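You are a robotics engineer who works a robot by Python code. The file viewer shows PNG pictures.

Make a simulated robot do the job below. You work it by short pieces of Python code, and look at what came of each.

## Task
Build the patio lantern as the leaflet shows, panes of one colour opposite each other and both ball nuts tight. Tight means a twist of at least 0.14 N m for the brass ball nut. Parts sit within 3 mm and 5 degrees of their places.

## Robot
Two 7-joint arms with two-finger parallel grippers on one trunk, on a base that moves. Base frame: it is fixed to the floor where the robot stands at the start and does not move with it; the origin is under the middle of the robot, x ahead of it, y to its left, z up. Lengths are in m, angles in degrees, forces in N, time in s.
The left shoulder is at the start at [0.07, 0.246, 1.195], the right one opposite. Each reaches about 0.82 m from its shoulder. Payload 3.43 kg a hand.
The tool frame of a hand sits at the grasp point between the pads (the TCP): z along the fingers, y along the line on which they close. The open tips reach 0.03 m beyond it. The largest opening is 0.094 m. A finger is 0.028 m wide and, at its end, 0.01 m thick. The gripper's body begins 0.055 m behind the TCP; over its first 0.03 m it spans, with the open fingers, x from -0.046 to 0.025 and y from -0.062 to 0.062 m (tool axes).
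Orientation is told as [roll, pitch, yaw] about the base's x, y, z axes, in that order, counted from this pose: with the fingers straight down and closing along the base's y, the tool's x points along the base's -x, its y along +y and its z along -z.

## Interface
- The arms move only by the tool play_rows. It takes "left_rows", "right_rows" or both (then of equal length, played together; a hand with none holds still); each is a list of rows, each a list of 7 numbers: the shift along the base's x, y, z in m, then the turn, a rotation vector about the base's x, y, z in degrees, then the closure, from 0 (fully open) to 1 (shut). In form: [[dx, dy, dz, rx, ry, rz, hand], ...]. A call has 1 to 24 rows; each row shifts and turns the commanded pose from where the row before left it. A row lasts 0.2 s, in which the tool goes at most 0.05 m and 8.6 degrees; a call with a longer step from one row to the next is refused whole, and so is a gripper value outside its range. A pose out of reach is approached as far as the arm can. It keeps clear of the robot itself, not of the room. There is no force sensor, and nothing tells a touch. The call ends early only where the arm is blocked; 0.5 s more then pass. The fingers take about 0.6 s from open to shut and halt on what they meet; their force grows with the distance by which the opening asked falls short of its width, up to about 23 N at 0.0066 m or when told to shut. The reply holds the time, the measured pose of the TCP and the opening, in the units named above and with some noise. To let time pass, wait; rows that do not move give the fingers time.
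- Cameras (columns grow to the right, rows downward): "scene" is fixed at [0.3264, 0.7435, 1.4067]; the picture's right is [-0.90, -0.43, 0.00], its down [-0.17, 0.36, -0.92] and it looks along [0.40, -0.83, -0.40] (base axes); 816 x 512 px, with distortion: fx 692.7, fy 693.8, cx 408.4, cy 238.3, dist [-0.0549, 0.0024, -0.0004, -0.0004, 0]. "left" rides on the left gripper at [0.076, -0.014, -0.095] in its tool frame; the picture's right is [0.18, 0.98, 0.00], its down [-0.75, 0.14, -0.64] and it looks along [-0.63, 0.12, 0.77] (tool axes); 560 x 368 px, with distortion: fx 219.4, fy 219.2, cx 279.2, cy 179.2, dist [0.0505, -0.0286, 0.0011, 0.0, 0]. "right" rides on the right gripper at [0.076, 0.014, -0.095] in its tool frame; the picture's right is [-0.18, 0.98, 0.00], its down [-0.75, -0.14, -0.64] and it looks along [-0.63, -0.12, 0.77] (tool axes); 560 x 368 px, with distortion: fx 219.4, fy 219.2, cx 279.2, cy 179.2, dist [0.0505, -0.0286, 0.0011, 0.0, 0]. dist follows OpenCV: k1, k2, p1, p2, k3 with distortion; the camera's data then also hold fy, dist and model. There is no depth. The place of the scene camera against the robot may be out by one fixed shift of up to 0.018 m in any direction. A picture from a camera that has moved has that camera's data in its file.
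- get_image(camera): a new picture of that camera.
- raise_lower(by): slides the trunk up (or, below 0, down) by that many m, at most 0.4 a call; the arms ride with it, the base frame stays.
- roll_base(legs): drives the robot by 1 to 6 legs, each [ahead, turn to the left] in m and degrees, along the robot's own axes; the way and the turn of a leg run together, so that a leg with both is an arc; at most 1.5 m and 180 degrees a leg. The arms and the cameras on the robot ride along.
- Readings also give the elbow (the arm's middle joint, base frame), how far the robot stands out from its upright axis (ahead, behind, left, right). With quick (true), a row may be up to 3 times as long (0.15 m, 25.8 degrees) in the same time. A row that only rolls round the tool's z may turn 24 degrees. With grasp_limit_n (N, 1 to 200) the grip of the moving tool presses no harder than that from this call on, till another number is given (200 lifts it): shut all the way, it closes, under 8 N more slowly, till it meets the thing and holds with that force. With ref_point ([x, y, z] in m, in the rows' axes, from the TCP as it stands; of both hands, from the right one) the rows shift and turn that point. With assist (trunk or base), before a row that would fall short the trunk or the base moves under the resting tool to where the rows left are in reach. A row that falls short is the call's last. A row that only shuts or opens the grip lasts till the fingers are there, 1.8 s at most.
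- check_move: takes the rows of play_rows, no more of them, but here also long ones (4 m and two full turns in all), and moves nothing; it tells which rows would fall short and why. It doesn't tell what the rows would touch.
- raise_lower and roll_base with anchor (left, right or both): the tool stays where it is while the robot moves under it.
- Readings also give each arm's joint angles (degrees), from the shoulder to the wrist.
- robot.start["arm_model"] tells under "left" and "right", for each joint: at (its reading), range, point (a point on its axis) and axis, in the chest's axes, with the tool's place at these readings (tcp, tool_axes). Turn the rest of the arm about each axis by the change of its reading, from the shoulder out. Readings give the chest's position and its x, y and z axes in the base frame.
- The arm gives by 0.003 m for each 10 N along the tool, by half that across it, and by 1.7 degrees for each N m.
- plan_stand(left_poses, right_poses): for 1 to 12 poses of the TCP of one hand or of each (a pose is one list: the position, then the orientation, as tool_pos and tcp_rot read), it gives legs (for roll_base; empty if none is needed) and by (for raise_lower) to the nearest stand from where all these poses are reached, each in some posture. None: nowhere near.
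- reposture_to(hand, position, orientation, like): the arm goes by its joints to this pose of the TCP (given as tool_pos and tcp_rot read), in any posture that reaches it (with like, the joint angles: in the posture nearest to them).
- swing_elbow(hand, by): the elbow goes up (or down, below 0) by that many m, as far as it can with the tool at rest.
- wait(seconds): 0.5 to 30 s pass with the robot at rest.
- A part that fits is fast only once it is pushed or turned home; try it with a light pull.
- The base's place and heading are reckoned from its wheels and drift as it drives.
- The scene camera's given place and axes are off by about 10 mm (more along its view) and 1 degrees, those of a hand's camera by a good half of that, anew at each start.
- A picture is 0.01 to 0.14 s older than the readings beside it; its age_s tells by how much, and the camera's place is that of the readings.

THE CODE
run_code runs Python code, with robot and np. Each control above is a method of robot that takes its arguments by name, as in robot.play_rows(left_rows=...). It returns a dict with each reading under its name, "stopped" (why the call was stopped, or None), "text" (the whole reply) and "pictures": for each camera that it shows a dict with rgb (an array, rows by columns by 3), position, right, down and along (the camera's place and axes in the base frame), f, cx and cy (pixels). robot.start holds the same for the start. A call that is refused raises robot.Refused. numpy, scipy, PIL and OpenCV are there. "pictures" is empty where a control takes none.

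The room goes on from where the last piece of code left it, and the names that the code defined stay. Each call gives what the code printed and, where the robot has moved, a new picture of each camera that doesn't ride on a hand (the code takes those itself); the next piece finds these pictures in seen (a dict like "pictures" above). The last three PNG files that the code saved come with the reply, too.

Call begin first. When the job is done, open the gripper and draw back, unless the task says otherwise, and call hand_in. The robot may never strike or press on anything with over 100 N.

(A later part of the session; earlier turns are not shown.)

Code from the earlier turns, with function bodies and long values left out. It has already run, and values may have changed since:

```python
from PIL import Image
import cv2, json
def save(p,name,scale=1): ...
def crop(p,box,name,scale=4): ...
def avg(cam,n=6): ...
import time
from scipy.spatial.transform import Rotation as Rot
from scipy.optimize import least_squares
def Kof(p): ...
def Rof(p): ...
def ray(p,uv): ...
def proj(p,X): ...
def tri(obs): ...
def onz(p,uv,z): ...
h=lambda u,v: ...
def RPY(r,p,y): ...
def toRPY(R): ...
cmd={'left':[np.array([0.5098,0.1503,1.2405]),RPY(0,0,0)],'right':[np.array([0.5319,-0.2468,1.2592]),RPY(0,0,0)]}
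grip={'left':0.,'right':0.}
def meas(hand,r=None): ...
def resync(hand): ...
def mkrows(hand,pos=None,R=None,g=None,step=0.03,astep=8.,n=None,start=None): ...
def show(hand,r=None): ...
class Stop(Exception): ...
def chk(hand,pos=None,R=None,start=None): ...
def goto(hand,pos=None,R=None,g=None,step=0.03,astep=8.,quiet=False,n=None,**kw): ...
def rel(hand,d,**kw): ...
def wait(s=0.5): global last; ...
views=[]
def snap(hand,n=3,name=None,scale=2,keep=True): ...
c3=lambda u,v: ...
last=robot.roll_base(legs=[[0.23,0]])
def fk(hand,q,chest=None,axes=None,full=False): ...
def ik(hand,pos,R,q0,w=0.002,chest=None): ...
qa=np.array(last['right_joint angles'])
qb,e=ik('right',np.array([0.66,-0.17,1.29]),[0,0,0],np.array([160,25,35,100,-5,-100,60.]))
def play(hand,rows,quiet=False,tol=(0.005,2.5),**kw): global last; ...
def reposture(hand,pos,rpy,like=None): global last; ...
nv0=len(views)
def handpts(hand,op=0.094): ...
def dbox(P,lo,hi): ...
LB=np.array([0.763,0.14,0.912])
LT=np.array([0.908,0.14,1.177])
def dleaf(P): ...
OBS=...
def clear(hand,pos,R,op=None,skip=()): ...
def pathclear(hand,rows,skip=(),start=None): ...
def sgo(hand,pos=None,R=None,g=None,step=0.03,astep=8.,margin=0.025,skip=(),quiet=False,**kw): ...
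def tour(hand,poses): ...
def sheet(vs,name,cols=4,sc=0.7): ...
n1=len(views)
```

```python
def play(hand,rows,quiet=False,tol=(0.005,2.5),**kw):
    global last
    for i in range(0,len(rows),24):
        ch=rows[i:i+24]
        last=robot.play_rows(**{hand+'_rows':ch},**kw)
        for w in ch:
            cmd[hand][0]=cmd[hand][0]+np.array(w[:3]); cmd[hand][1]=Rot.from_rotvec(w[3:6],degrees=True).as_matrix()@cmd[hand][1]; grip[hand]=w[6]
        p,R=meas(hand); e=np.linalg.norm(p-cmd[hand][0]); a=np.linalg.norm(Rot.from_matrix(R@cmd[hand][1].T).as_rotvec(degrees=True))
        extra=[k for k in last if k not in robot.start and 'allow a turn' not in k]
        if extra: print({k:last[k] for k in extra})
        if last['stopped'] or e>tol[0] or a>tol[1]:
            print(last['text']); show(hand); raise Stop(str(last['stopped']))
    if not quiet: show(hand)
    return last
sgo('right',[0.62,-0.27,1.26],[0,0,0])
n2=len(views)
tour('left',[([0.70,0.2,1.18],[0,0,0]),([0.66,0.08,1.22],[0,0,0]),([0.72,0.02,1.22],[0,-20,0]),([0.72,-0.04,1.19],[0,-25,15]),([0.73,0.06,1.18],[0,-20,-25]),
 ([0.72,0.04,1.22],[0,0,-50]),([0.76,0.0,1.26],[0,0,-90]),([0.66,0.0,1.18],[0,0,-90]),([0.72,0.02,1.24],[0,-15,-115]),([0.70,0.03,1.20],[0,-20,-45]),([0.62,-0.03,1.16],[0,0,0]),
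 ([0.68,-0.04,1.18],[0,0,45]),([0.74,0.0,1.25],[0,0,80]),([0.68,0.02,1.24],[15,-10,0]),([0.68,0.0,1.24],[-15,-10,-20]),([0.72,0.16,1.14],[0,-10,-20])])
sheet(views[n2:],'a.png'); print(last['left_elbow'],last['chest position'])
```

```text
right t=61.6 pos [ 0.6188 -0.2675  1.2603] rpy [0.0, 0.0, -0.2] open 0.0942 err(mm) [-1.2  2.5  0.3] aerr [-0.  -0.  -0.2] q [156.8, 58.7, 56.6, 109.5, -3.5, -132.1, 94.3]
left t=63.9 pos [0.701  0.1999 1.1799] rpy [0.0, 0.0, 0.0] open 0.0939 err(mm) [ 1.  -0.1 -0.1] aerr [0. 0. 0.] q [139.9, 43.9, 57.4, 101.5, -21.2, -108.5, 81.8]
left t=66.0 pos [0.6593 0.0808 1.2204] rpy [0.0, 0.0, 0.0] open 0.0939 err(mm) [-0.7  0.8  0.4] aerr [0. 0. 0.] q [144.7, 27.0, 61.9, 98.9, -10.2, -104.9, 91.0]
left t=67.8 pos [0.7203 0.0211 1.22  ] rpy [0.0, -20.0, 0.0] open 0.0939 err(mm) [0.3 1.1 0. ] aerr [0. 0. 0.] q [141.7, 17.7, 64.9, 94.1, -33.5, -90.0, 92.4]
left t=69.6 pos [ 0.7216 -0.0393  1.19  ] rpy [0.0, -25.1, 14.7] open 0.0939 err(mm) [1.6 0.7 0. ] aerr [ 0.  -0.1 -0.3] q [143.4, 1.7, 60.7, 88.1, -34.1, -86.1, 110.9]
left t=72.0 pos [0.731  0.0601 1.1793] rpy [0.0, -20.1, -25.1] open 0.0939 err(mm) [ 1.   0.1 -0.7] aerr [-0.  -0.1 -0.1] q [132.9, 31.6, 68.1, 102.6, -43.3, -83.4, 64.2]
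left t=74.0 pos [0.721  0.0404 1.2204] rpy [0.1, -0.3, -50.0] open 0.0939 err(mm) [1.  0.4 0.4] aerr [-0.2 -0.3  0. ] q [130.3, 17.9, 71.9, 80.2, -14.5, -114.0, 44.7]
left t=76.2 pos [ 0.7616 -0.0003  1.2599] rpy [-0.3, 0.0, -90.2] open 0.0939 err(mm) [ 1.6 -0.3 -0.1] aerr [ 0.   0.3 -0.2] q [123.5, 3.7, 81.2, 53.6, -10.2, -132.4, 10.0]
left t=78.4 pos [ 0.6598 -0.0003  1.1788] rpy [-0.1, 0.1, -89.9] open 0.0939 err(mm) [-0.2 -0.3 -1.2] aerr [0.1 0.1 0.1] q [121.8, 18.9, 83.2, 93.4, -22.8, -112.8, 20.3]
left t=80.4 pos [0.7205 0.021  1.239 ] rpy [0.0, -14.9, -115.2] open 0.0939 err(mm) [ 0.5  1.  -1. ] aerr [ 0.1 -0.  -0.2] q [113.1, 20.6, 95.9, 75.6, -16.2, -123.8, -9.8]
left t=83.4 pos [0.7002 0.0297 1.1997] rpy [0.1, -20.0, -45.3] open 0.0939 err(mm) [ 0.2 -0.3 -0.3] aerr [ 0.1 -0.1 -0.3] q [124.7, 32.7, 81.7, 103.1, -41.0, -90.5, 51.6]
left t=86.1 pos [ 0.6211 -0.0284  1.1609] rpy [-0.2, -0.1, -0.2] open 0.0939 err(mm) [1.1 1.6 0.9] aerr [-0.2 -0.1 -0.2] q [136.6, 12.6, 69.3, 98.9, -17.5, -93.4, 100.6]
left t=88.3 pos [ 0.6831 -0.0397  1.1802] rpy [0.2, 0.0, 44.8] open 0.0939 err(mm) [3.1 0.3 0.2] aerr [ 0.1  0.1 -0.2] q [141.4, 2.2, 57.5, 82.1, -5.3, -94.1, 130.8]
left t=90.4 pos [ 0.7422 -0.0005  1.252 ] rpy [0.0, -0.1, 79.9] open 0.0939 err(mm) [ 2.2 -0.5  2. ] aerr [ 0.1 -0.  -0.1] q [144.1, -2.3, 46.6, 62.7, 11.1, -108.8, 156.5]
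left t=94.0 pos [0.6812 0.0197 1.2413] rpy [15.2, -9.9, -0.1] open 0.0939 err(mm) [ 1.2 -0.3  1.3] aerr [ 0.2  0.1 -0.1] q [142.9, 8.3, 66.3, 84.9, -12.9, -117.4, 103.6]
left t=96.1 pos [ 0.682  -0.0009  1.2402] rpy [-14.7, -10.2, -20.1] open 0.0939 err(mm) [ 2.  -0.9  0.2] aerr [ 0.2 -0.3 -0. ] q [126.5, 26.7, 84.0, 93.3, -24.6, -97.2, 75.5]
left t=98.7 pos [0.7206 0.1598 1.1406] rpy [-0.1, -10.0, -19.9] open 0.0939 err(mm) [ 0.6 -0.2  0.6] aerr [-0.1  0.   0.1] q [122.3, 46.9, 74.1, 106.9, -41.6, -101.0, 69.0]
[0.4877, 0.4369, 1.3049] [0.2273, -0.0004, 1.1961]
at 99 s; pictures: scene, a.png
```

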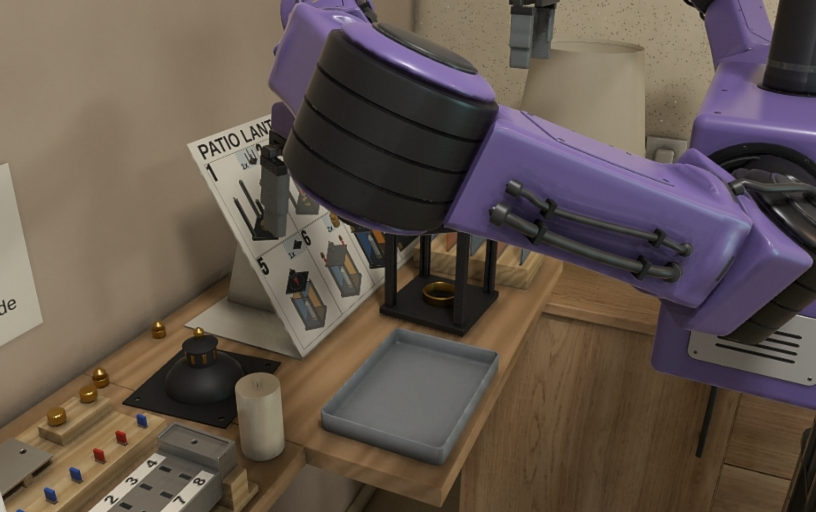

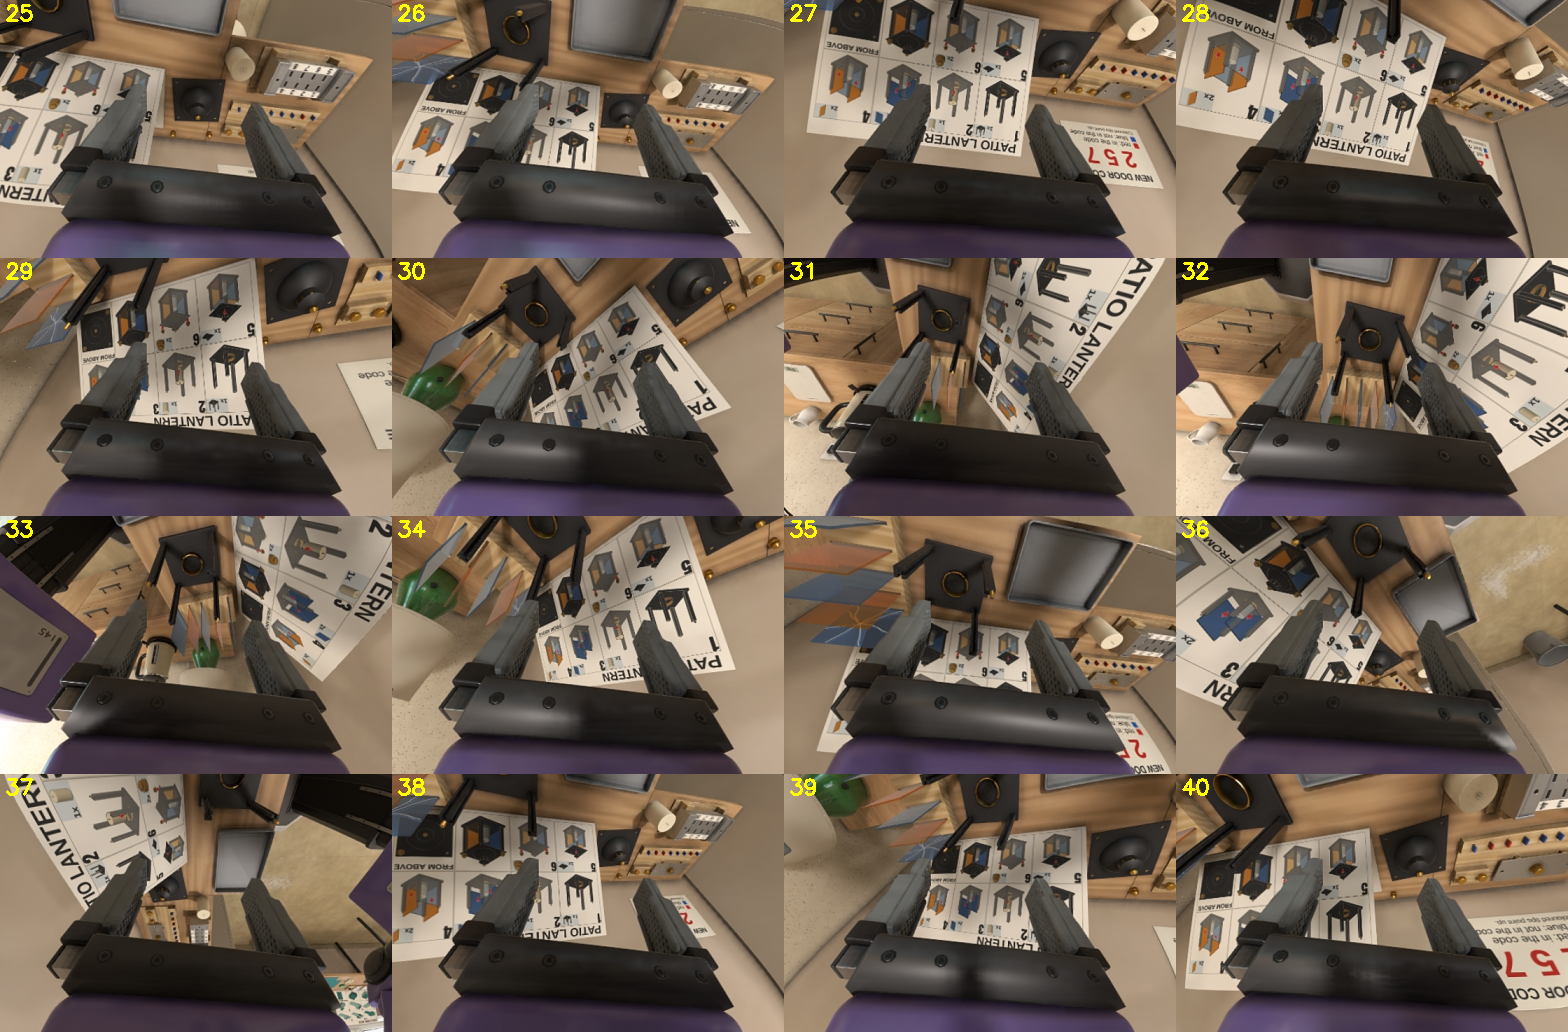

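```python
# gripper masks (open fingers)
mask={}
for hd,poly in {'left':[(50,368),(66,300),(62,270),(84,225),(100,205),(160,138),(190,116),(214,117),(214,165),(190,228),(360,250),(340,178),(358,145),(372,146),(445,245),(470,275),(500,368)],
                'right':[(45,368),(55,335),(82,268),(98,243),(152,172),(185,139),(203,140),(219,175),(200,243),(378,222),(351,160),(352,108),(378,108),(410,130),(465,194),(482,196),(503,226),(492,265),(515,300),(550,368)]}.items():
    m=np.full((368,560),255,np.uint8); cv2.fillPoly(m,[np.array(poly,np.int32)],0); mask[hd]=cv2.erode(m,np.ones((3,3),np.uint8))
ev=(LT-LB)/np.linalg.norm(LT-LB); eu=np.array([0,-1.,0])
plane=[LB.copy(),np.array([eu,ev,np.cross(eu,ev)]).T]
RES=0.0007
us=np.arange(-0.03,0.43,RES); vs_=np.arange(0.33,-0.03,-RES)
UU,VV=np.meshgrid(us,vs_)
def pix2uv(pt): pt=np.atleast_2d(pt); return np.stack([-0.03+pt[:,0]*RES,0.33-pt[:,1]*RES],1)
def uv2X(uv,pl): return pl[0]+uv[:,:1]*pl[1][:,0]+uv[:,1:2]*pl[1][:,1]
def rect(v,pl,cam=None):
    cam=cam or v
    X=uv2X(np.stack([UU.ravel(),VV.ravel()],1),pl)
    c=(X-cam['position'])@Rof(cam); ok=(c[:,2]>0.02)&(np.hypot(c[:,0],c[:,1])<1.7*c[:,2])
    q=proj(cam,X).astype(np.float32); q[~ok]=-10; q=q.reshape(UU.shape+(2,))
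    im=cv2.remap(v['rgb'],q[...,0],q[...,1],cv2.INTER_CUBIC)
    mk=mask.get(v['cam'],np.full(v['rgb'].shape[:2],255,np.uint8))
    m=cv2.remap(mk,q[...,0],q[...,1],cv2.INTER_NEAREST)
    return im,m
calv=[v for v in views[nv0:]]
sift=cv2.SIFT_create(contrastThreshold=0.02)
feat={}
for v in calv:
    im,m=rect(v,plane); g=cv2.cvtColor(im,cv2.COLOR_RGB2GRAY)
    feat[v['id']]=sift.detectAndCompute(g,cv2.erode(m,np.ones((9,9),np.uint8)))
bf=cv2.BFMatcher()
def match(a,b):
    ka,da=feat[a]; kb,db=feat[b]
    ms=[m for m,n in bf.knnMatch(da,db,k=2) if m.distance<0.8*n.distance]
    A=np.array([ka[m.queryIdx].pt for m in ms]); B=np.array([kb[m.trainIdx].pt for m in ms])
    ok=np.linalg.norm(A-B,axis=1)<40; A,B=A[ok],B[ok]
    uv=pix2uv(B); ok=(uv[:,0]>0)&(uv[:,0]<0.4)&(uv[:,1]>0)&(uv[:,1]<0.3); A,B=A[ok],B[ok]
    if len(A)<8: return A[:0],B[:0]
    H,inl=cv2.findHomography(A,B,cv2.RANSAC,2.5); inl=inl.ravel()>0
    return A[inl],B[inl]
M0={}
for v in calv:
    A,B=match(v['id'],27); M0[v['id']]=(A,B); print(v['id'],len(A),np.round((A-B).mean(0)*RES*1000,1) if len(A) else '',end=' | ')
ims=[rect(views[i],plane)[0] for i in [27,11,14,20]]
Image.fromarray(np.vstack([np.hstack(ims[:2]),np.hstack(ims[2:])])).save('a.png')
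```

```text
7 135 [-0.7  1. ] | 8 87 [9.1 2.8] | 9 75 [8.8 1. ] | 10 193 [7.3 4.6] | 11 214 [14.  5.] | 12 153 [0.1 5.5] | 13 122 [-2.8 -1.3] | 14 78 [-4.1 -8.3] | 15 151 [1.4 3.4] | 16 37 [6.5 5.2] | 17 43 [14.4  3. ] | 18 196 [17.1 -3.2] | 19 98 [ 17.7 -13.6] | 20 136 [11.7 -3.2] | 21 120 [ 18.2 -12.2] | 22 138 [14.2 -0.1] | 23 147 [7.  5.6] | 24 66 [7.2 6.1] | 25 141 [-7.1  1.7] | 26 204 [-1.1 -0. ] | 27 1275 [0. 0.] | 28 314 [4.8 1.5] | 29 196 [-1.8  1.4] | 30 146 [ 0.  -4.3] | 31 190 [ -0.7 -10.5] | 32 103 [ 2.4 -0.2] | 33 127 [ -6.7 -10.5] | 34 178 [-2.  -0.5] | 35 83 [4.3 1.6] | 36 125 [ 5.6 -0.1] | 37 156 [ 5.7 -5. ] | 38 291 [3.5 0.6] | 39 166 [ 2.4 -2.2] | 40 160 [-9.8  2.3] |
at 99 s; pictures: a.png
```

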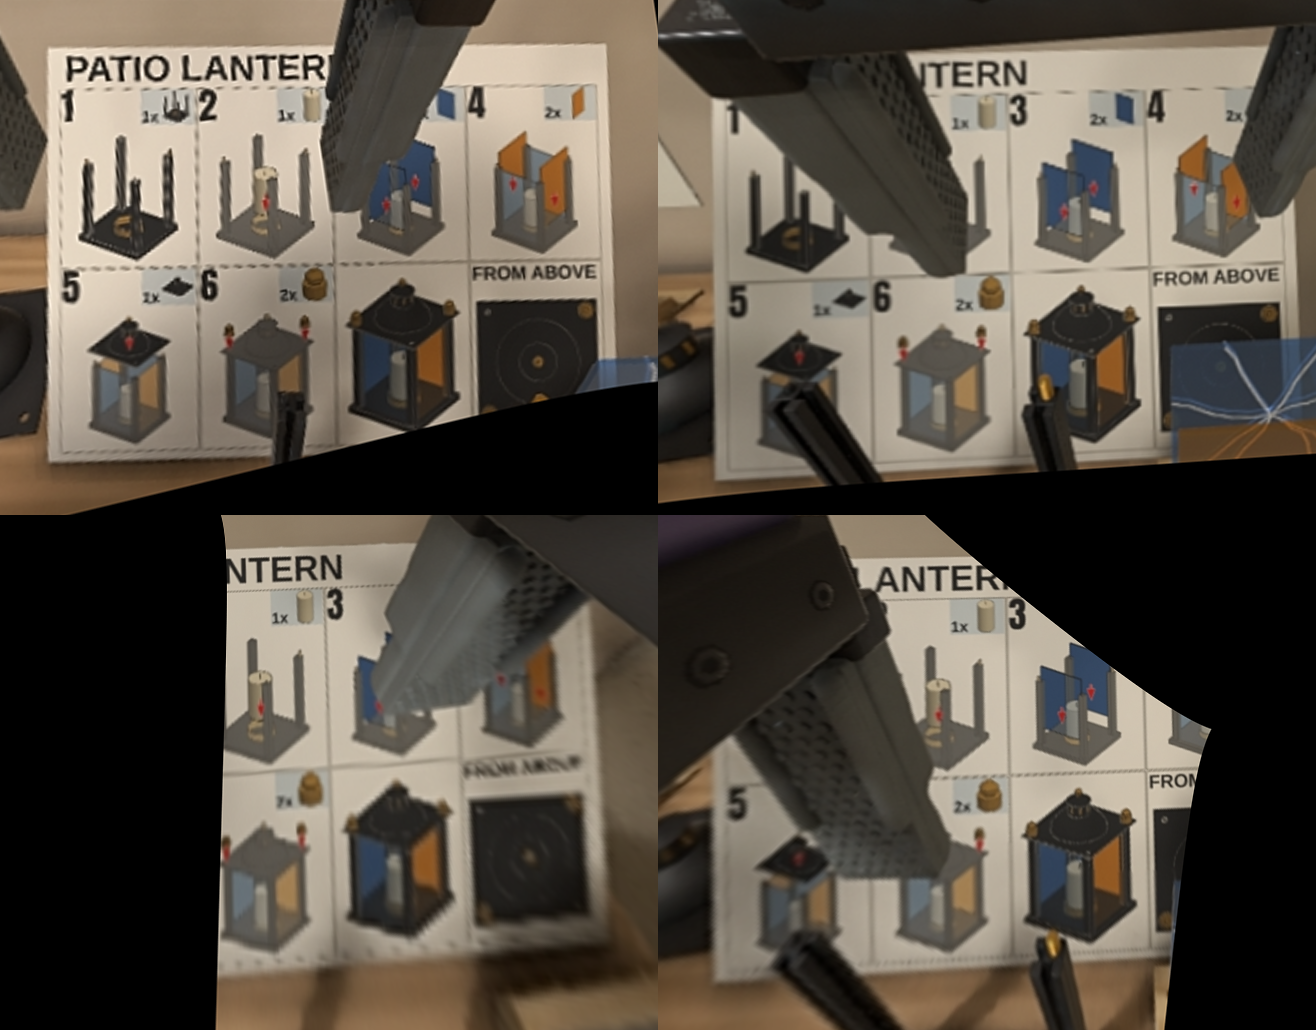

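```python
from scipy.sparse import lil_matrix
def camof(v,pos,R):
    c={k:v[k] for k in ['f','fy','cx','cy','dist','rgb','cam'] if k in v}; c['position']=pos; c['right'],c['down'],c['along']=R.T; c['id']=v.get('id'); return c
obs=[] # (view idx, point idx, u,v)
pts0=[]; idx={v['id']:i for i,v in enumerate(calv)}
for ref in [27,11,20,38,31,22]:
    key={}
    for v in calv:
        if v['id']==ref: continue
        A,B=match(v['id'],ref)
        if len(A)<15: continue
        pa=np.atleast_2d(proj(v,uv2X(pix2uv(A),plane)))
        for a,b in zip(pa,B): key.setdefault((round(b[0],1),round(b[1],1)),{})[v['id']]=a
    for b,d in key.items():
        if len(d)<6: continue
        uv=pix2uv(np.array(b))
        d[ref]=proj(views[ref],uv2X(uv,plane))
        for i,a in d.items(): obs.append((idx[i],len(pts0),a[0],a[1]))
        pts0.append(uv[0])
obs=np.array(obs); pts0=np.array(pts0); print(len(obs),len(pts0))
def projc(c,v):
    x=c[:,0]/c[:,2]; y=c[:,1]/c[:,2]; k1,k2,p1,p2,k3=v['dist']; r2=x*x+y*y; s=1+k1*r2+k2*r2*r2
    return np.stack([v['f']*(x*s+2*p1*x*y+p2*(r2+2*x*x))+v['cx'],v['fy']*(y*s+p1*(r2+2*y*y)+2*p2*x*y)+v['cy']],1)
def BA(calv,obs,pts0,plane,x0=None,sp=0.001,sr=0.2,sig=0.4,nfev=40):
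    nV=len(calv); nP=len(pts0); vi=obs[:,0].astype(int); pi=obs[:,1].astype(int)
    P0=np.array([v['position'] for v in calv]); Rg=np.array([Rof(v) for v in calv]); hi=np.array([v['hand']=='right' for v in calv]).astype(int)
    def unpack(x):
        he=x[:12].reshape(2,6); pl=x[12:15]; dv=x[15:15+6*nV].reshape(nV,6); uv=pts0+x[15+6*nV:].reshape(nP,2)*1e-3
        Rp=plane[1]@Rot.from_rotvec([pl[0],pl[1],0],degrees=True).as_matrix(); Op=plane[0]+plane[1][:,2]*pl[2]*1e-3
        Rv=Rot.from_rotvec(dv[:,3:],degrees=True).as_matrix()@Rg
        pos=P0+dv[:,:3]*1e-3+np.einsum('nij,nj->ni',Rv,he[hi,:3]*1e-3); Rv=Rv@Rot.from_rotvec(he[hi,3:],degrees=True).as_matrix()
        return he,[Op,Rp],dv,uv,pos,Rv
    def f(x):
        he,pl,dv,uv,pos,Rv=unpack(x); X=uv2X(uv,pl)
        c=np.einsum('nji,nj->ni',Rv[vi],X[pi]-pos[vi]); e=(projc(c,calv[0])-obs[:,2:4])/sig
        n=np.linalg.norm(e,axis=1,keepdims=True)+1e-9; e=e*np.sqrt(2*4*(np.sqrt(1+n*n/4)-1))/n
        return np.r_[e.ravel(),(dv/np.array([sp*1e3]*3+[sr]*3)).ravel()]
    n=15+6*nV+2*nP; S=lil_matrix((2*len(obs)+6*nV,n),dtype=int)
    for k in range(len(obs)):
        cols=list(range(6*hi[vi[k]],6*hi[vi[k]]+6))+[12,13,14]+list(range(15+6*vi[k],21+6*vi[k]))+[15+6*nV+2*pi[k],16+6*nV+2*pi[k]]
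        S[2*k,cols]=1; S[2*k+1,cols]=1
    for k in range(6*nV): S[2*len(obs)+k,15+k]=1
    from scipy.optimize._numdiff import approx_derivative, group_columns
    S=S.tocsr(); groups=group_columns(S); x=np.zeros(n) if x0 is None else x0.copy()
    for it in range(nfev):
        r=f(x); J=approx_derivative(f,x,method='2-point',abs_step=1e-5,sparsity=(S,groups))
        H=(J.T@J).toarray(); dx=-np.linalg.solve(H+1e-6*np.eye(n),J.T@r); x=x+dx
        if np.abs(dx[:15]).max()<1e-3: break
    he,pl,dv,uv,pos,Rv=unpack(x); X=uv2X(uv,pl)
    e=projc(np.einsum('nji,nj->ni',Rv[vi],X[pi]-pos[vi]),calv[0])-obs[:,2:4]
    print('it',it,'median px',np.median(np.linalg.norm(e,axis=1)),'he',he,'sd',np.sqrt(np.diag(np.linalg.inv(H+1e-6*np.eye(n)))[:12]),'dv rms',np.sqrt((dv**2).mean(0)))
    return dict(he=he,pl=pl,dv=dv,uv=uv,pos=pos,R=Rv,e=e,x=x)
t0=time.time(); B1=BA(calv,obs,pts0,plane); print(time.time()-t0)
print(B1['pl'])
print(np.round(B1['dv'],2))
```

```text
16872 1360
it 11 median px 0.18752155518890853 he [[-2.8827 -2.9864 -1.4308 -0.1037  0.3964 -0.3006]
 [ 1.1058  0.0718  4.303  -0.1134 -0.0484  0.8546]] sd [0.4001 0.8198 0.7529 0.0594 0.0942 0.0896 0.3917 0.8074 0.757  0.0584 0.0944 0.0894] dv rms [0.6177 0.5625 0.716  0.0658 0.0704 0.0662]
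24.236196279525757
[array([0.7691, 0.14  , 0.9087]), array([[ 0.024 ,  0.5011, -0.8651],
       [-0.9996,  0.0003, -0.0275],
       [-0.0135,  0.8654,  0.5009]])]
[[-0.05  0.76 -0.18 -0.03 -0.05 -0.06]
 [ 0.79  0.26 -0.62 -0.01  0.04  0.  ]
 [-0.74  0.52 -0.4   0.09  0.07 -0.04]
 [ 0.21  0.52  0.39 -0.07  0.06  0.03]
 [ 0.22  0.01 -0.13  0.02  0.13 -0.1 ]
 [-0.16 -0.66  1.04 -0.01  0.07  0.01]
 [-0.76 -0.95  0.04  0.04 -0.12  0.14]
 [ 0.28  0.55 -1.07 -0.07 -0.03 -0.05]
 [-0.89 -0.28 -0.28  0.09  0.03  0.05]
 [ 0.12  0.28 -0.53 -0.06 -0.04 -0.02]
 [-0.21  0.3   0.25 -0.12 -0.12 -0.01]
 [-0.13 -0.25 -0.05  0.01 -0.06 -0.  ]
 [-0.57 -0.35 -0.1   0.2   0.07 -0.03]
 [ 0.85 -1.15  0.36 -0.03  0.02 -0.  ]
 [ 0.17 -0.59  1.18  0.09  0.03  0.01]
 [-0.74 -0.14  0.96  0.07 -0.06 -0.08]
 [ 0.75  0.62 -0.35 -0.09  0.05 -0.03]
 [ 1.58 -0.61 -0.83  0.07  0.1   0.07]
 [ 1.1   0.38  0.24 -0.07 -0.   -0.06]
 [-0.88  0.12  0.19 -0.09 -0.03 -0.06]
 [-0.03 -1.01  1.12  0.03  0.08  0.01]
 [-0.03  0.45 -0.28 -0.   -0.04 -0.15]
 [ 0.27  1.44  0.73  0.01 -0.05  0.  ]
 [-1.02  0.26 -0.65  0.01 -0.05  0.13]
 [-1.06  0.05 -0.49 -0.04 -0.07  0.08]
 [ 0.18  0.28  0.78  0.04  0.03  0.01]
 [-0.69  0.12 -0.98 -0.04  0.01 -0.13]
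 [ 0.4  -0.66  0.25 -0.01  0.12  0.09]
 [ 0.36  0.38 -1.05 -0.08  0.12  0.02]
 [ 0.03 -0.73 -0.48  0.01  0.07  0.02]
 [-0.06 -0.2   2.01  0.01  0.1   0.07]
 [ 0.58  0.   -0.48  0.03 -0.1  -0.05]
 [ 0.33  0.5  -0.89  0.07  0.02  0.08]
 [-0.18 -0.21  0.31  0.02 -0.03 -0.04]]
at 99 s; pictures: none, as the robot has not moved
```

```python
for hd in ['left','right']:
    ii=[i for i,v in enumerate(calv) if v['hand']==hd]
    for src in ['cmd','meas','fk','given']:
        ts=[];Rs=[];Rt=[]
        for i in ii:
            v=calv[i]
            p,R={'cmd':v['cmd'],'meas':v['meas'],'fk':fk(hd,v['q'],[0.2275,0,1.196]),'given':(v['position'],Rof(v))}[src]
            ts.append(R.T@(B1['pos'][i]-p)); Rs.append(R.T@B1['R'][i]); Rt.append(R)
        ts=np.array(ts); Rm=Rot.from_matrix(Rs).mean(); dr=(Rot.from_matrix(Rs)*Rm.inv()).as_rotvec(degrees=True)
        A=np.vstack([np.hstack([np.eye(3),R.T]) for R in Rt]); sol=np.linalg.lstsq(A,ts.ravel(),rcond=None)[0]
        print(hd,src,ts.mean(0)*1e3,'sd',ts.std(0)*1e3,'rot sd',dr.std(0),' with offset',sol*1e3,(ts.ravel()-A@sol).reshape(-1,3).std(0)*1e3)
    d=np.array([calv[i]['meas'][1].T@(calv[i]['position']-calv[i]['meas'][0]) for i in ii]); print('given vs meas',d.mean(0)*1e3,d.std(0)*1e3)
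    d=Rot.from_matrix([calv[i]['meas'][1].T@Rof(calv[i]) for i in ii]); print(d.mean().as_matrix().T,(d*d.mean().inv()).as_rotvec(degrees=True).std(0))
    print('meas-cmd',np.mean([calv[i]['meas'][0]-calv[i]['cmd'][0] for i in ii],0)*1e3)
print(np.array([v['chest'] for v in calv]).std(0))
```

```text
left cmd [ 78.226  -16.8702 -94.0631] sd [1.1528 1.2004 0.6599] rot sd [0.1638 0.1105 0.1019]  with offset [ 79.0368 -17.8884 -93.9254   1.4941   1.0497   0.2459] [0.6444 0.7831 0.7037]
left meas [ 78.7258 -17.115  -94.0261] sd [0.9462 0.7028 0.4038] rot sd [0.0541 0.0845 0.0913]  with offset [ 78.7898 -17.6988 -94.3385   0.3873   0.7456  -0.3105] [0.8106 0.6225 0.3846]
left fk [ 78.4392 -17.3709 -93.1931] sd [0.6205 0.6066 0.5376] rot sd [0.0656 0.074  0.0725]  with offset [ 78.7054 -17.7836 -94.3258   0.7381   0.3843  -1.1047] [0.3919 0.4456 0.549 ]
left given [-2.883  -2.9865 -1.4306] sd [0.6353 0.6504 0.6796] rot sd [0.0576 0.0837 0.0456]  with offset [-3.0292 -3.2046 -1.1191 -0.091   0.232   0.3712] [0.6097 0.6179 0.7078]
given vs meas [ 76.1006 -13.693  -94.8449] [0.9124 0.6013 0.7947]
[[ 0.1834  0.983   0.0001]
 [-0.754   0.1407 -0.6417]
 [-0.6308  0.1176  0.767 ]] [0.0755 0.0877 0.0877]
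meas-cmd [0.9529 0.1529 0.1765]
right cmd [ 72.2981  15.8737 -91.401 ] sd [1.0407 1.1496 0.5031] rot sd [0.1004 0.1546 0.1323]  with offset [ 73.1334  14.9301 -90.2952   0.7144   1.6371   1.2138] [0.4068 0.6224 0.502 ]
right meas [ 72.2419  15.6138 -91.6418] sd [0.9781 0.5978 0.5244] rot sd [0.0905 0.0854 0.0779]  with offset [ 72.6669  15.12   -91.726    0.4896   0.8808  -0.0339] [0.6567 0.5033 0.5651]
right fk [ 72.3925  15.2607 -91.0789] sd [0.7575 0.5995 0.583 ] rot sd [0.0505 0.1003 0.055 ]  with offset [ 72.914   15.187  -91.5287   0.8453   0.3009  -0.3843] [0.5089 0.4357 0.5926]
right given [1.106  0.0713 4.3034] sd [0.5727 0.5461 0.7072] rot sd [0.0825 0.0705 0.056 ]  with offset [ 1.2468  0.2601  4.0665  0.0787 -0.2017 -0.3058] [0.6049 0.5627 0.6441]
given vs meas [ 75.2131  15.0446 -94.8971] [1.0912 0.7329 0.558 ]
[[-0.1838  0.983   0.0001]
 [-0.7539 -0.1409 -0.6417]
 [-0.6307 -0.118   0.767 ]] [0.0897 0.0504 0.0696]
meas-cmd [ 0.0706  0.5824 -0.2235]
[0.0005 0.0006 0.0007]
at 99 s; pictures: none, as the robot has not moved
```

```python
HE={}; HG={}; FKoff={}
for j,hd in enumerate(['left','right']):
    ii=[i for i,v in enumerate(calv) if v['hand']==hd]
    Rm=Rot.from_matrix([calv[i]['meas'][1].T@B1['R'][i] for i in ii]).mean().as_matrix()
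    HE[hd]=(np.array([78.75,-17.5,-94.2] if hd=='left' else [72.6,15.3,-91.6])*1e-3,Rm)
    HG[hd]=(B1['he'][j,:3]*1e-3,Rot.from_rotvec(B1['he'][j,3:],degrees=True).as_matrix())
    d=[];dr=[]
    for i in ii:
        p,R=fk(hd,calv[i]['q'],calv[i]['chest']); Rt=B1['R'][i]@Rm.T; d.append(B1['pos'][i]-Rt@HE[hd][0]-p); dr.append(Rt@R.T)
    FKoff[hd]=(np.mean(d,0),Rot.from_matrix(dr).mean().as_matrix()); print(hd,FKoff[hd][0]*1e3,np.std(d,0)*1e3,Rot.from_matrix(FKoff[hd][1]).as_rotvec(degrees=True))
PL=B1['pl']
def prior(v):
    hd=v['hand']; t,Rh=HE[hd]
    Rg=Rof(v); c1=(v['position']+Rg@HG[hd][0],Rg@HG[hd][1])
    p,R=v['meas']; c2=(p+R@t,R@Rh)
    p,R=fk(hd,v['q'],v['chest']); p=p+FKoff[hd][0]; R=FKoff[hd][1]@R; c3=(p+R@t,R@Rh)
    return np.mean([c1[0],c2[0],c3[0]],0),Rot.from_matrix([c1[1],c2[1],c3[1]]).mean().as_matrix()
print(np.std([prior(v)[0]-B1['pos'][i] for i,v in enumerate(calv)],0)*1e3)
C={v['id']:camof(v,B1['pos'][i],B1['R'][i]) for i,v in enumerate(calv)}
ims=[];ws=[]
Xg=uv2X(np.stack([UU.ravel(),VV.ravel()],1),PL)
for v in calv:
    c=C[v['id']]; im,m=rect(v,PL,c)
    q=proj(c,Xg).reshape(UU.shape+(2,)); a=np.gradient(q,axis=0); b=np.gradient(q,axis=1)
    w=np.abs(a[...,0]*b[...,1]-a[...,1]*b[...,0])*(m>0)
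    # occlusion by lantern / panes boxes
    for lo,hi in [([0.595,-0.14,0.9],[0.735,0.005,1.09]),([0.56,-0.31,0.9],[0.76,-0.18,1.07])]:
        D=Xg-c['position']; t1=(np.array(lo)-c['position'])/D; t2=(np.array(hi)-c['position'])/D
        occ=np.minimum(t1,t2).max(1)<np.maximum(t1,t2).min(1); w=w*np.where(occ.reshape(UU.shape),0.003,1)
    g=im.astype(float); sel=(m>0)&(UU>0.01)&(UU<0.39)&(VV>0.01)&(VV<0.28); g=g/np.percentile(g[sel],75,axis=0)*200
    ims.append(g); ws.append(w**2)
ims=np.array(ims,np.float32); ws=np.array(ws,np.float32)
mos=(ims*ws[...,None]).sum(0)/(ws.sum(0)[...,None]+1e-12); mos=np.clip(mos,0,255).astype(np.uint8); del ims,ws
Image.fromarray(mos).resize((mos.shape[1]*2,mos.shape[0]*2),Image.LANCZOS).save('a.png')
```

```text
left [ 0.7694 -0.4553 -0.5183] [0.7219 0.5609 0.5791] [ 0.0081 -0.0063 -0.0212]
right [ 0.5681 -0.2007 -0.0448] [0.6262 0.7751 0.6809] [ 0.037   0.0208 -0.0887]
[0.5231 0.4958 0.4795]
at 99 s; pictures: a.png
```

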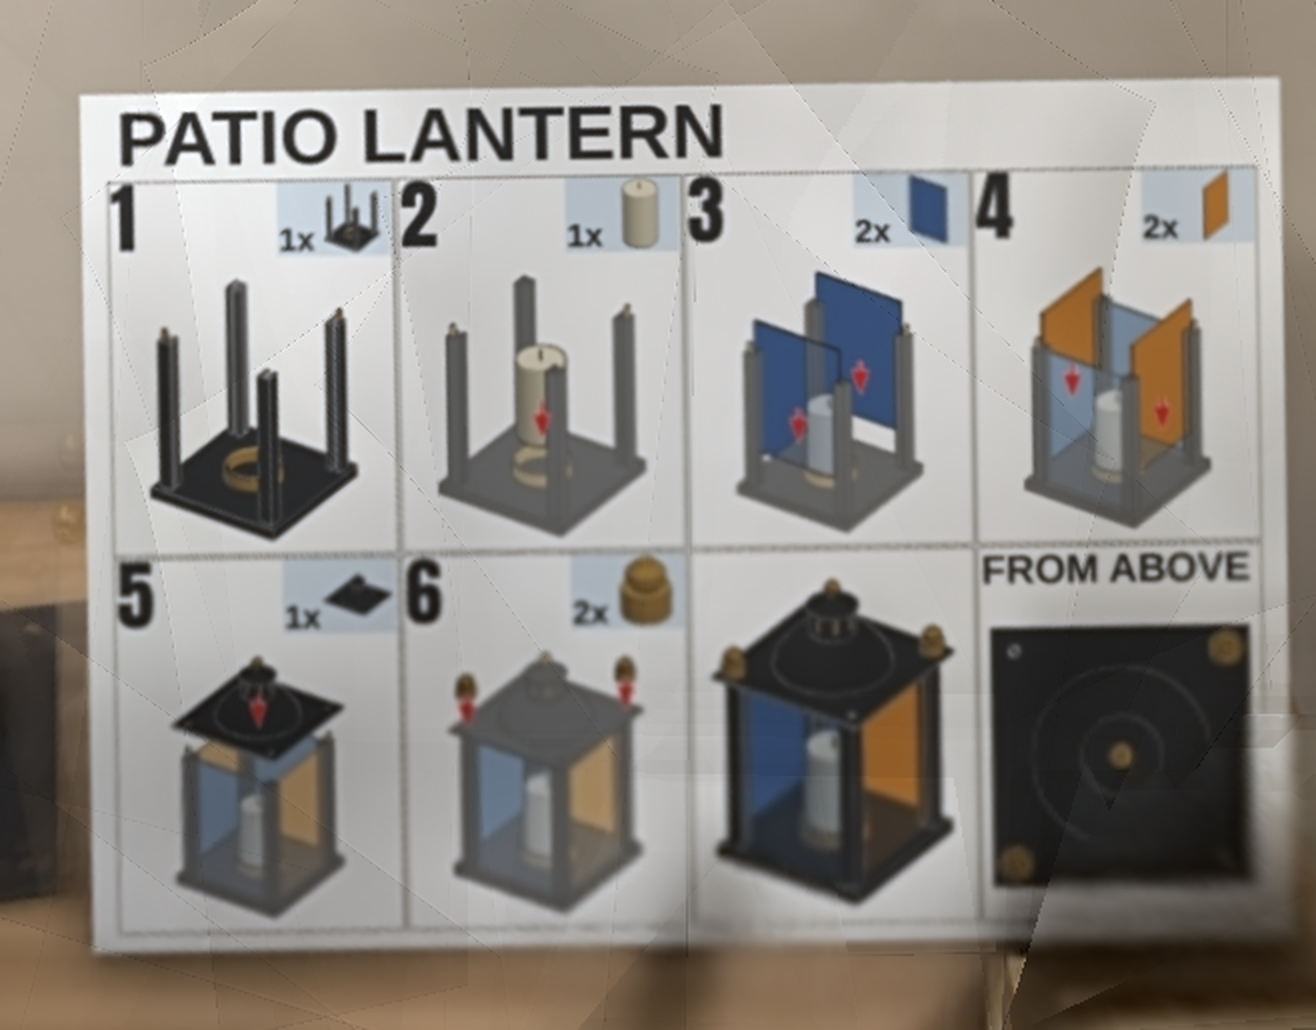

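```python
mosg=cv2.cvtColor(mos,cv2.COLOR_RGB2GRAY)
mm=((UU>0.005)&(UU<0.41)&(VV>0.012)&(VV<0.29)).astype(np.uint8)*255
corners=cv2.goodFeaturesToTrack(cv2.GaussianBlur(mosg,(0,0),1.5),260,0.01,12,mask=mm,blockSize=9)[:,0].round().astype(int)
def locate(v,verbose=False,sp=0.0006,sr=0.07,pr=None):
    p0,Rp=pr or prior(v); c=camof(v,p0,Rp); n=0; rms=0
    for it in range(2):
        im,m=rect(v,PL,c); g=cv2.cvtColor(im,cv2.COLOR_RGB2GRAY); A=[];Bq=[]; w=13; sr_=8 if it==0 else 4
        for x,y in corners:
            if y-w-sr_<0 or x-w-sr_<0 or y+w+sr_>=g.shape[0] or x+w+sr_>=g.shape[1]: continue
            if m[y-w-2:y+w+3,x-w-2:x+w+3].min()==0: continue
            r=cv2.matchTemplate(g[y-w-sr_:y+w+sr_+1,x-w-sr_:x+w+sr_+1],mosg[y-w:y+w+1,x-w:x+w+1],cv2.TM_CCOEFF_NORMED)
            j,i=np.unravel_index(r.argmax(),r.shape)
            if r[j,i]<0.88 or min(i,j)==0 or max(i,j)==2*sr_: continue
            gx=(r[j,i+1]-r[j,i-1])/2; gy=(r[j+1,i]-r[j-1,i])/2
            H=np.array([[r[j,i+1]+r[j,i-1]-2*r[j,i],(r[j+1,i+1]+r[j-1,i-1]-r[j+1,i-1]-r[j-1,i+1])/4],[0,r[j+1,i]+r[j-1,i]-2*r[j,i]]]); H[1,0]=H[0,1]
            if np.linalg.eigvalsh(H).max()>-0.004: continue
            d=-np.linalg.solve(H,[gx,gy])
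            if np.abs(d).max()>1.5: continue
            A.append([x,y]); Bq.append([x+i-sr_+d[0],y+j-sr_+d[1]])
        n=len(A)
        if n<8: break
        X=uv2X(pix2uv(np.array(A,float)),PL); q=proj(c,uv2X(pix2uv(np.array(Bq)),PL))
        def f(x):
            R=Rot.from_rotvec(x[3:],degrees=True).as_matrix()@Rp; e=(projc((X-p0-x[:3]*1e-3)@R,v)-q)/0.35
            nn=np.linalg.norm(e,axis=1,keepdims=True)+1e-9; e=e*np.sqrt(2*2*np.log1p(nn*nn/4)*1)/nn
            return np.r_[e.ravel(),x[:3]*1e-3/sp,x[3:]/sr]
        x=least_squares(f,np.zeros(6)).x
        c=camof(v,p0+x[:3]*1e-3,Rot.from_rotvec(x[3:],degrees=True).as_matrix()@Rp)
        rms=np.median(np.linalg.norm(proj(c,X)-q,axis=1))
    if v['cam']!='scene':
        t,Rh=HE[v['hand']]; Rt=Rof(c)@Rh.T; c['tool']=(c['position']-Rt@t,Rt); c['hand']=v['hand']
    c['n']=n
    if verbose: print('view',v.get('id'),'n',n,'med',round(rms,2),'dpos',np.round((c['position']-p0)*1e3,2),'tool',c['tool'][0],np.round(toRPY(c['tool'][1]),2),'tool-cmd',np.round((c['tool'][0]-v['cmd'][0])*1e3,2))
    return c
for v in calv:
    c=locate(v); print(v['id'],c['n'],np.round((c['position']-C[v['id']]['position'])*1e3,1),end=' | '); C[v['id']]=c
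def ortho(c,O,ex,ey,w,hh,res):
    a=np.arange(-w/2,w/2,res)+res/2; b=np.arange(-hh/2,hh/2,res)+res/2; A,Bm=np.meshgrid(a,b)
    X=np.array(O)+A.reshape(-1,1)*np.array(ex)+Bm.reshape(-1,1)*np.array(ey)
    cc=(X-c['position'])@Rof(c); q=proj(c,X).astype(np.float32); q[(cc[:,2]<0.01)|(np.hypot(cc[:,0],cc[:,1])>1.7*cc[:,2])]=-10; q=q.reshape(A.shape+(2,))
    return cv2.remap(c['rgb'],q[...,0],q[...,1],cv2.INTER_CUBIC)
def gam(im,g=0.5): return (255*(im/255.)**g).astype(np.uint8)
def top(c,x,y,z,w,res): return ortho(c,[x,y,z],[0,-1,0],[-1,0,0],w,w,res)
def tile(ims,name,cols=4,labels=None):
    ims=[np.ascontiguousarray(i) for i in ims]
    if labels is not None:
        for im,l_ in zip(ims,labels): cv2.putText(im,str(l_),(5,20),0,0.6,(255,255,0),2)
    while len(ims)%cols: ims.append(np.zeros_like(ims[0]))
    Image.fromarray(np.vstack([np.hstack(ims[i:i+cols]) for i in range(0,len(ims),cols)])).save(name)
ids=[16,20,32,35,14,31]
tile([gam(top(C[i],0.665,-0.067,1.074,0.16,0.0003),0.6) for i in ids],'a.png',3,ids)
```

```text
7 91 [-0.2 -0.8  0.7] | 8 91 [-0.2 -0.1  0.1] | 9 75 [-0.1  0.1 -0.1] | 10 150 [ 0.  -0.2 -0.1] | 11 136 [-0.2 -0.  -0.2] | 12 129 [ 0.1  0.2 -0.1] | 13 130 [ 0.5  0.3 -0. ] | 14 84 [-0.2 -0.3  0.3] | 15 95 [0.1 0.  0.2] | 16 37 [-0.1 -1.   0.6] | 17 47 [ 0.2 -0.2  0.4] | 18 149 [-0.2  0.1  0. ] | 19 127 [-0.1  0.3  0.1] | 20 82 [-0.3 -0.1 -0.1] | 21 109 [-0.1 -0.   0. ] | 22 127 [ 0.3 -0.4  0.1] | 23 130 [-0.2 -0.3 -0.3] | 24 66 [-0.7  0.6  0.1] | 25 73 [-0.4 -0.4  0.1] | 26 94 [ 0.2 -0.5  0.7] | 27 180 [-0.1  0.1 -0.1] | 28 185 [ 0.2 -0.1  0.3] | 29 125 [-0.4 -0.1 -0.1] | 30 115 [0.5 0.3 0.2] | 31 150 [ 0.2  0.  -0. ] | 32 94 [-0.1 -0.  -0. ] | 33 122 [-0.3  0.   0.2] | 34 169 [-0.   0.4 -0.3] | 35 50 [-0.7 -0.  -0.2] | 36 89 [-0.2  0.2 -0. ] | 37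 94 [-0.1  0.  -0. ] | 38 134 [0.4 0.2 0.4] | 39 128 [0.1 0.3 0.2] | 40 89 [-0.  0.  0.] |
at 99 s; pictures: a.png
```

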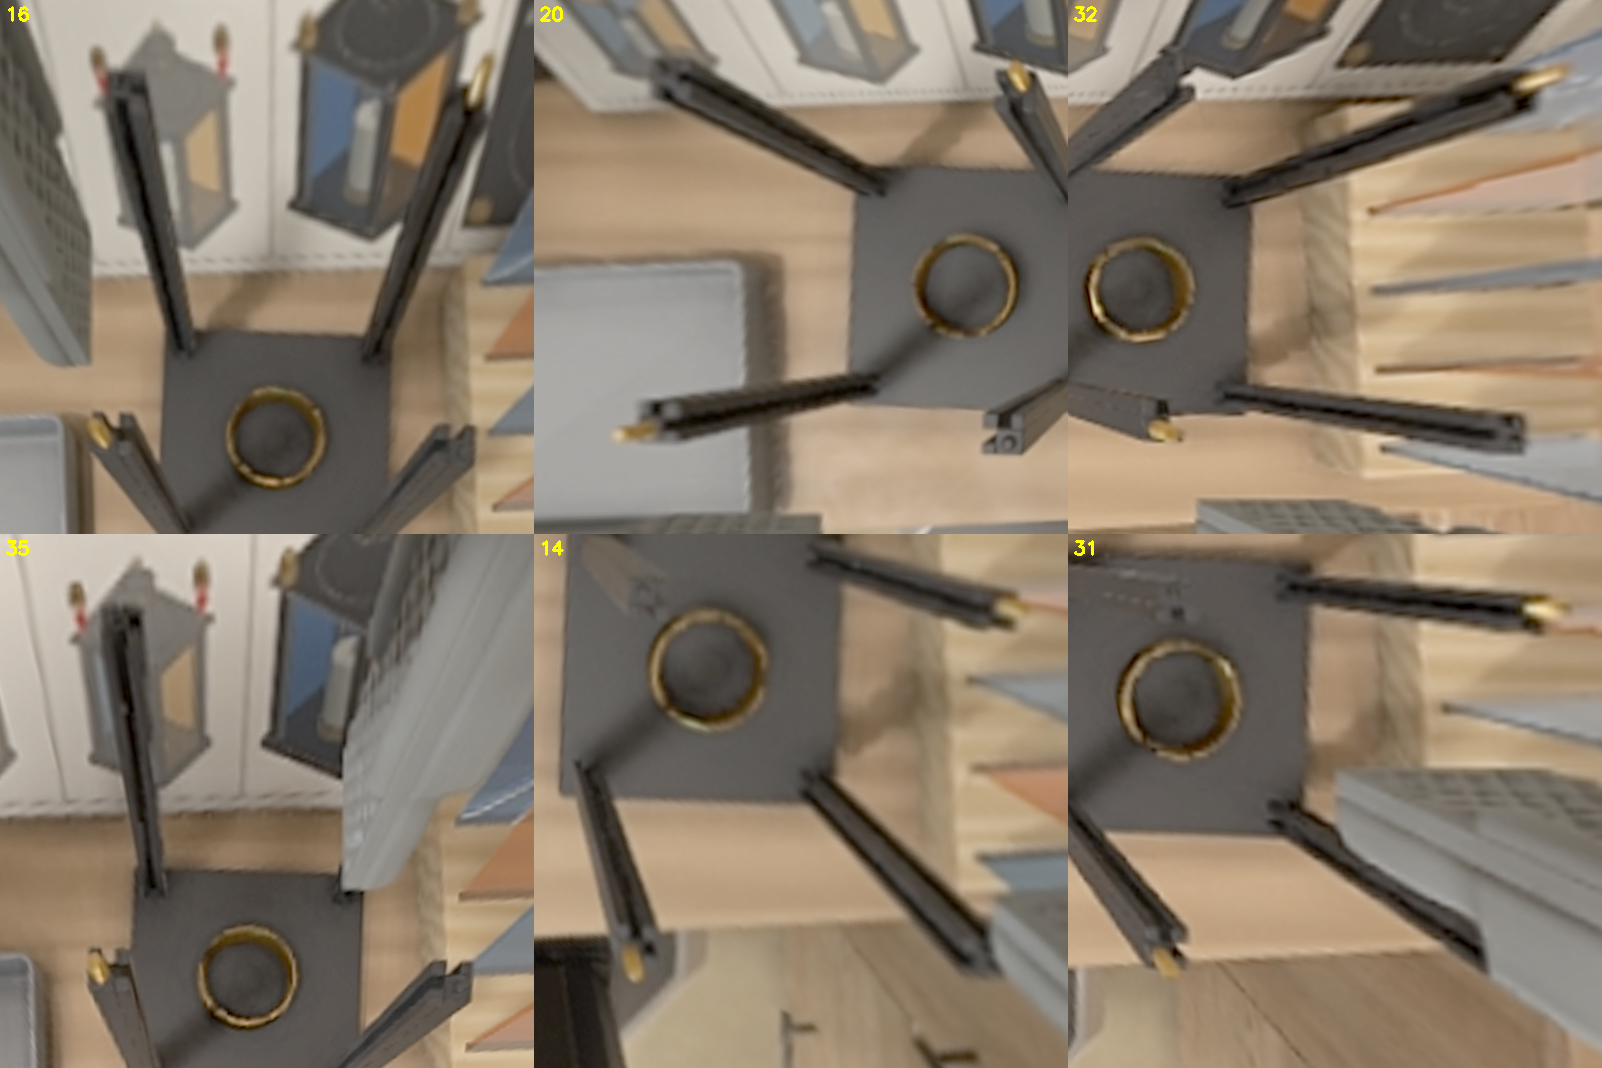

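```python
OBS['lantern']=lambda P:dbox(P,[0.598,-0.148,0.9],[0.742,-0.002,1.083])
OBS['leaflet']=lambda P:dbox((P-PL[0])@PL[1],[-0.006,0,-0.003],[0.42,0.302,0.0])
def look(hand,name=None,n=4,w=0.6,scale=2):
    if w: wait(w)
    v=snap(hand,n); c=locate(v,True); C[v['id']]=c
    if name: save(v,name,scale)
    return c
sgo('left',[0.66,0.30,1.2],[0,0,0])
sgo('right',[0.64,-0.1,1.2],[0,0,45])
sgo('right',[0.63,0.045,1.16],[0,0,90])
ca=look('right')
sgo('right',[0.63,0.040,1.05],[0,0,90],margin=0.018)
cb=look('right','a.png',scale=2)
tile([gam(top(c,0.616,-0.0155,1.069,0.04,0.00008),0.6) for c in [ca,cb]],'b.png',2)
```

```text
left t=100.6 pos [0.6627 0.2986 1.1999] rpy [0.1, 0.1, 0.0] open 0.0939 err(mm) [ 2.7 -1.4 -0.1] aerr [ 0.1  0.1 -0. ] q [141.0, 64.0, 63.3, 107.9, -17.6, -128.9, 87.9]
right t=102.7 pos [ 0.639  -0.0992  1.2012] rpy [0.2, -0.1, 44.9] open 0.0942 err(mm) [-1.   0.8  1.2] aerr [ 0.2  0.1 -0.1] q [132.4, 36.6, 75.9, 106.9, -17.4, -112.9, 58.8]
right t=104.5 pos [0.6306 0.0465 1.1599] rpy [0.2, 0.2, 90.2] open 0.0942 err(mm) [ 0.6  1.5 -0.1] aerr [-0.2  0.2  0.2] q [116.4, 12.3, 88.4, 93.9, -26.7, -113.2, 28.7]
view 41 n 59 med 0.09 dpos [0.87 0.09 0.79] tool [0.6311 0.0466 1.1607] [ 0.07  0.11 90.08] tool-cmd [1.12 1.61 0.66]
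right t=106.5 pos [0.6293 0.0408 1.0499] rpy [0.1, 0.1, 90.1] open 0.0942 err(mm) [-0.7  0.8 -0.1] aerr [-0.1  0.1  0.1] q [105.1, 14.1, 83.2, 101.4, -44.4, -101.8, 27.2]
view 42 n 22 med 0.13 dpos [0.38 0.19 0.44] tool [0.6304 0.0415 1.0508] [ 0.11  0.11 90.14] tool-cmd [0.4  1.53 0.82]
at 107 s; pictures: scene, a.png, b.png
```

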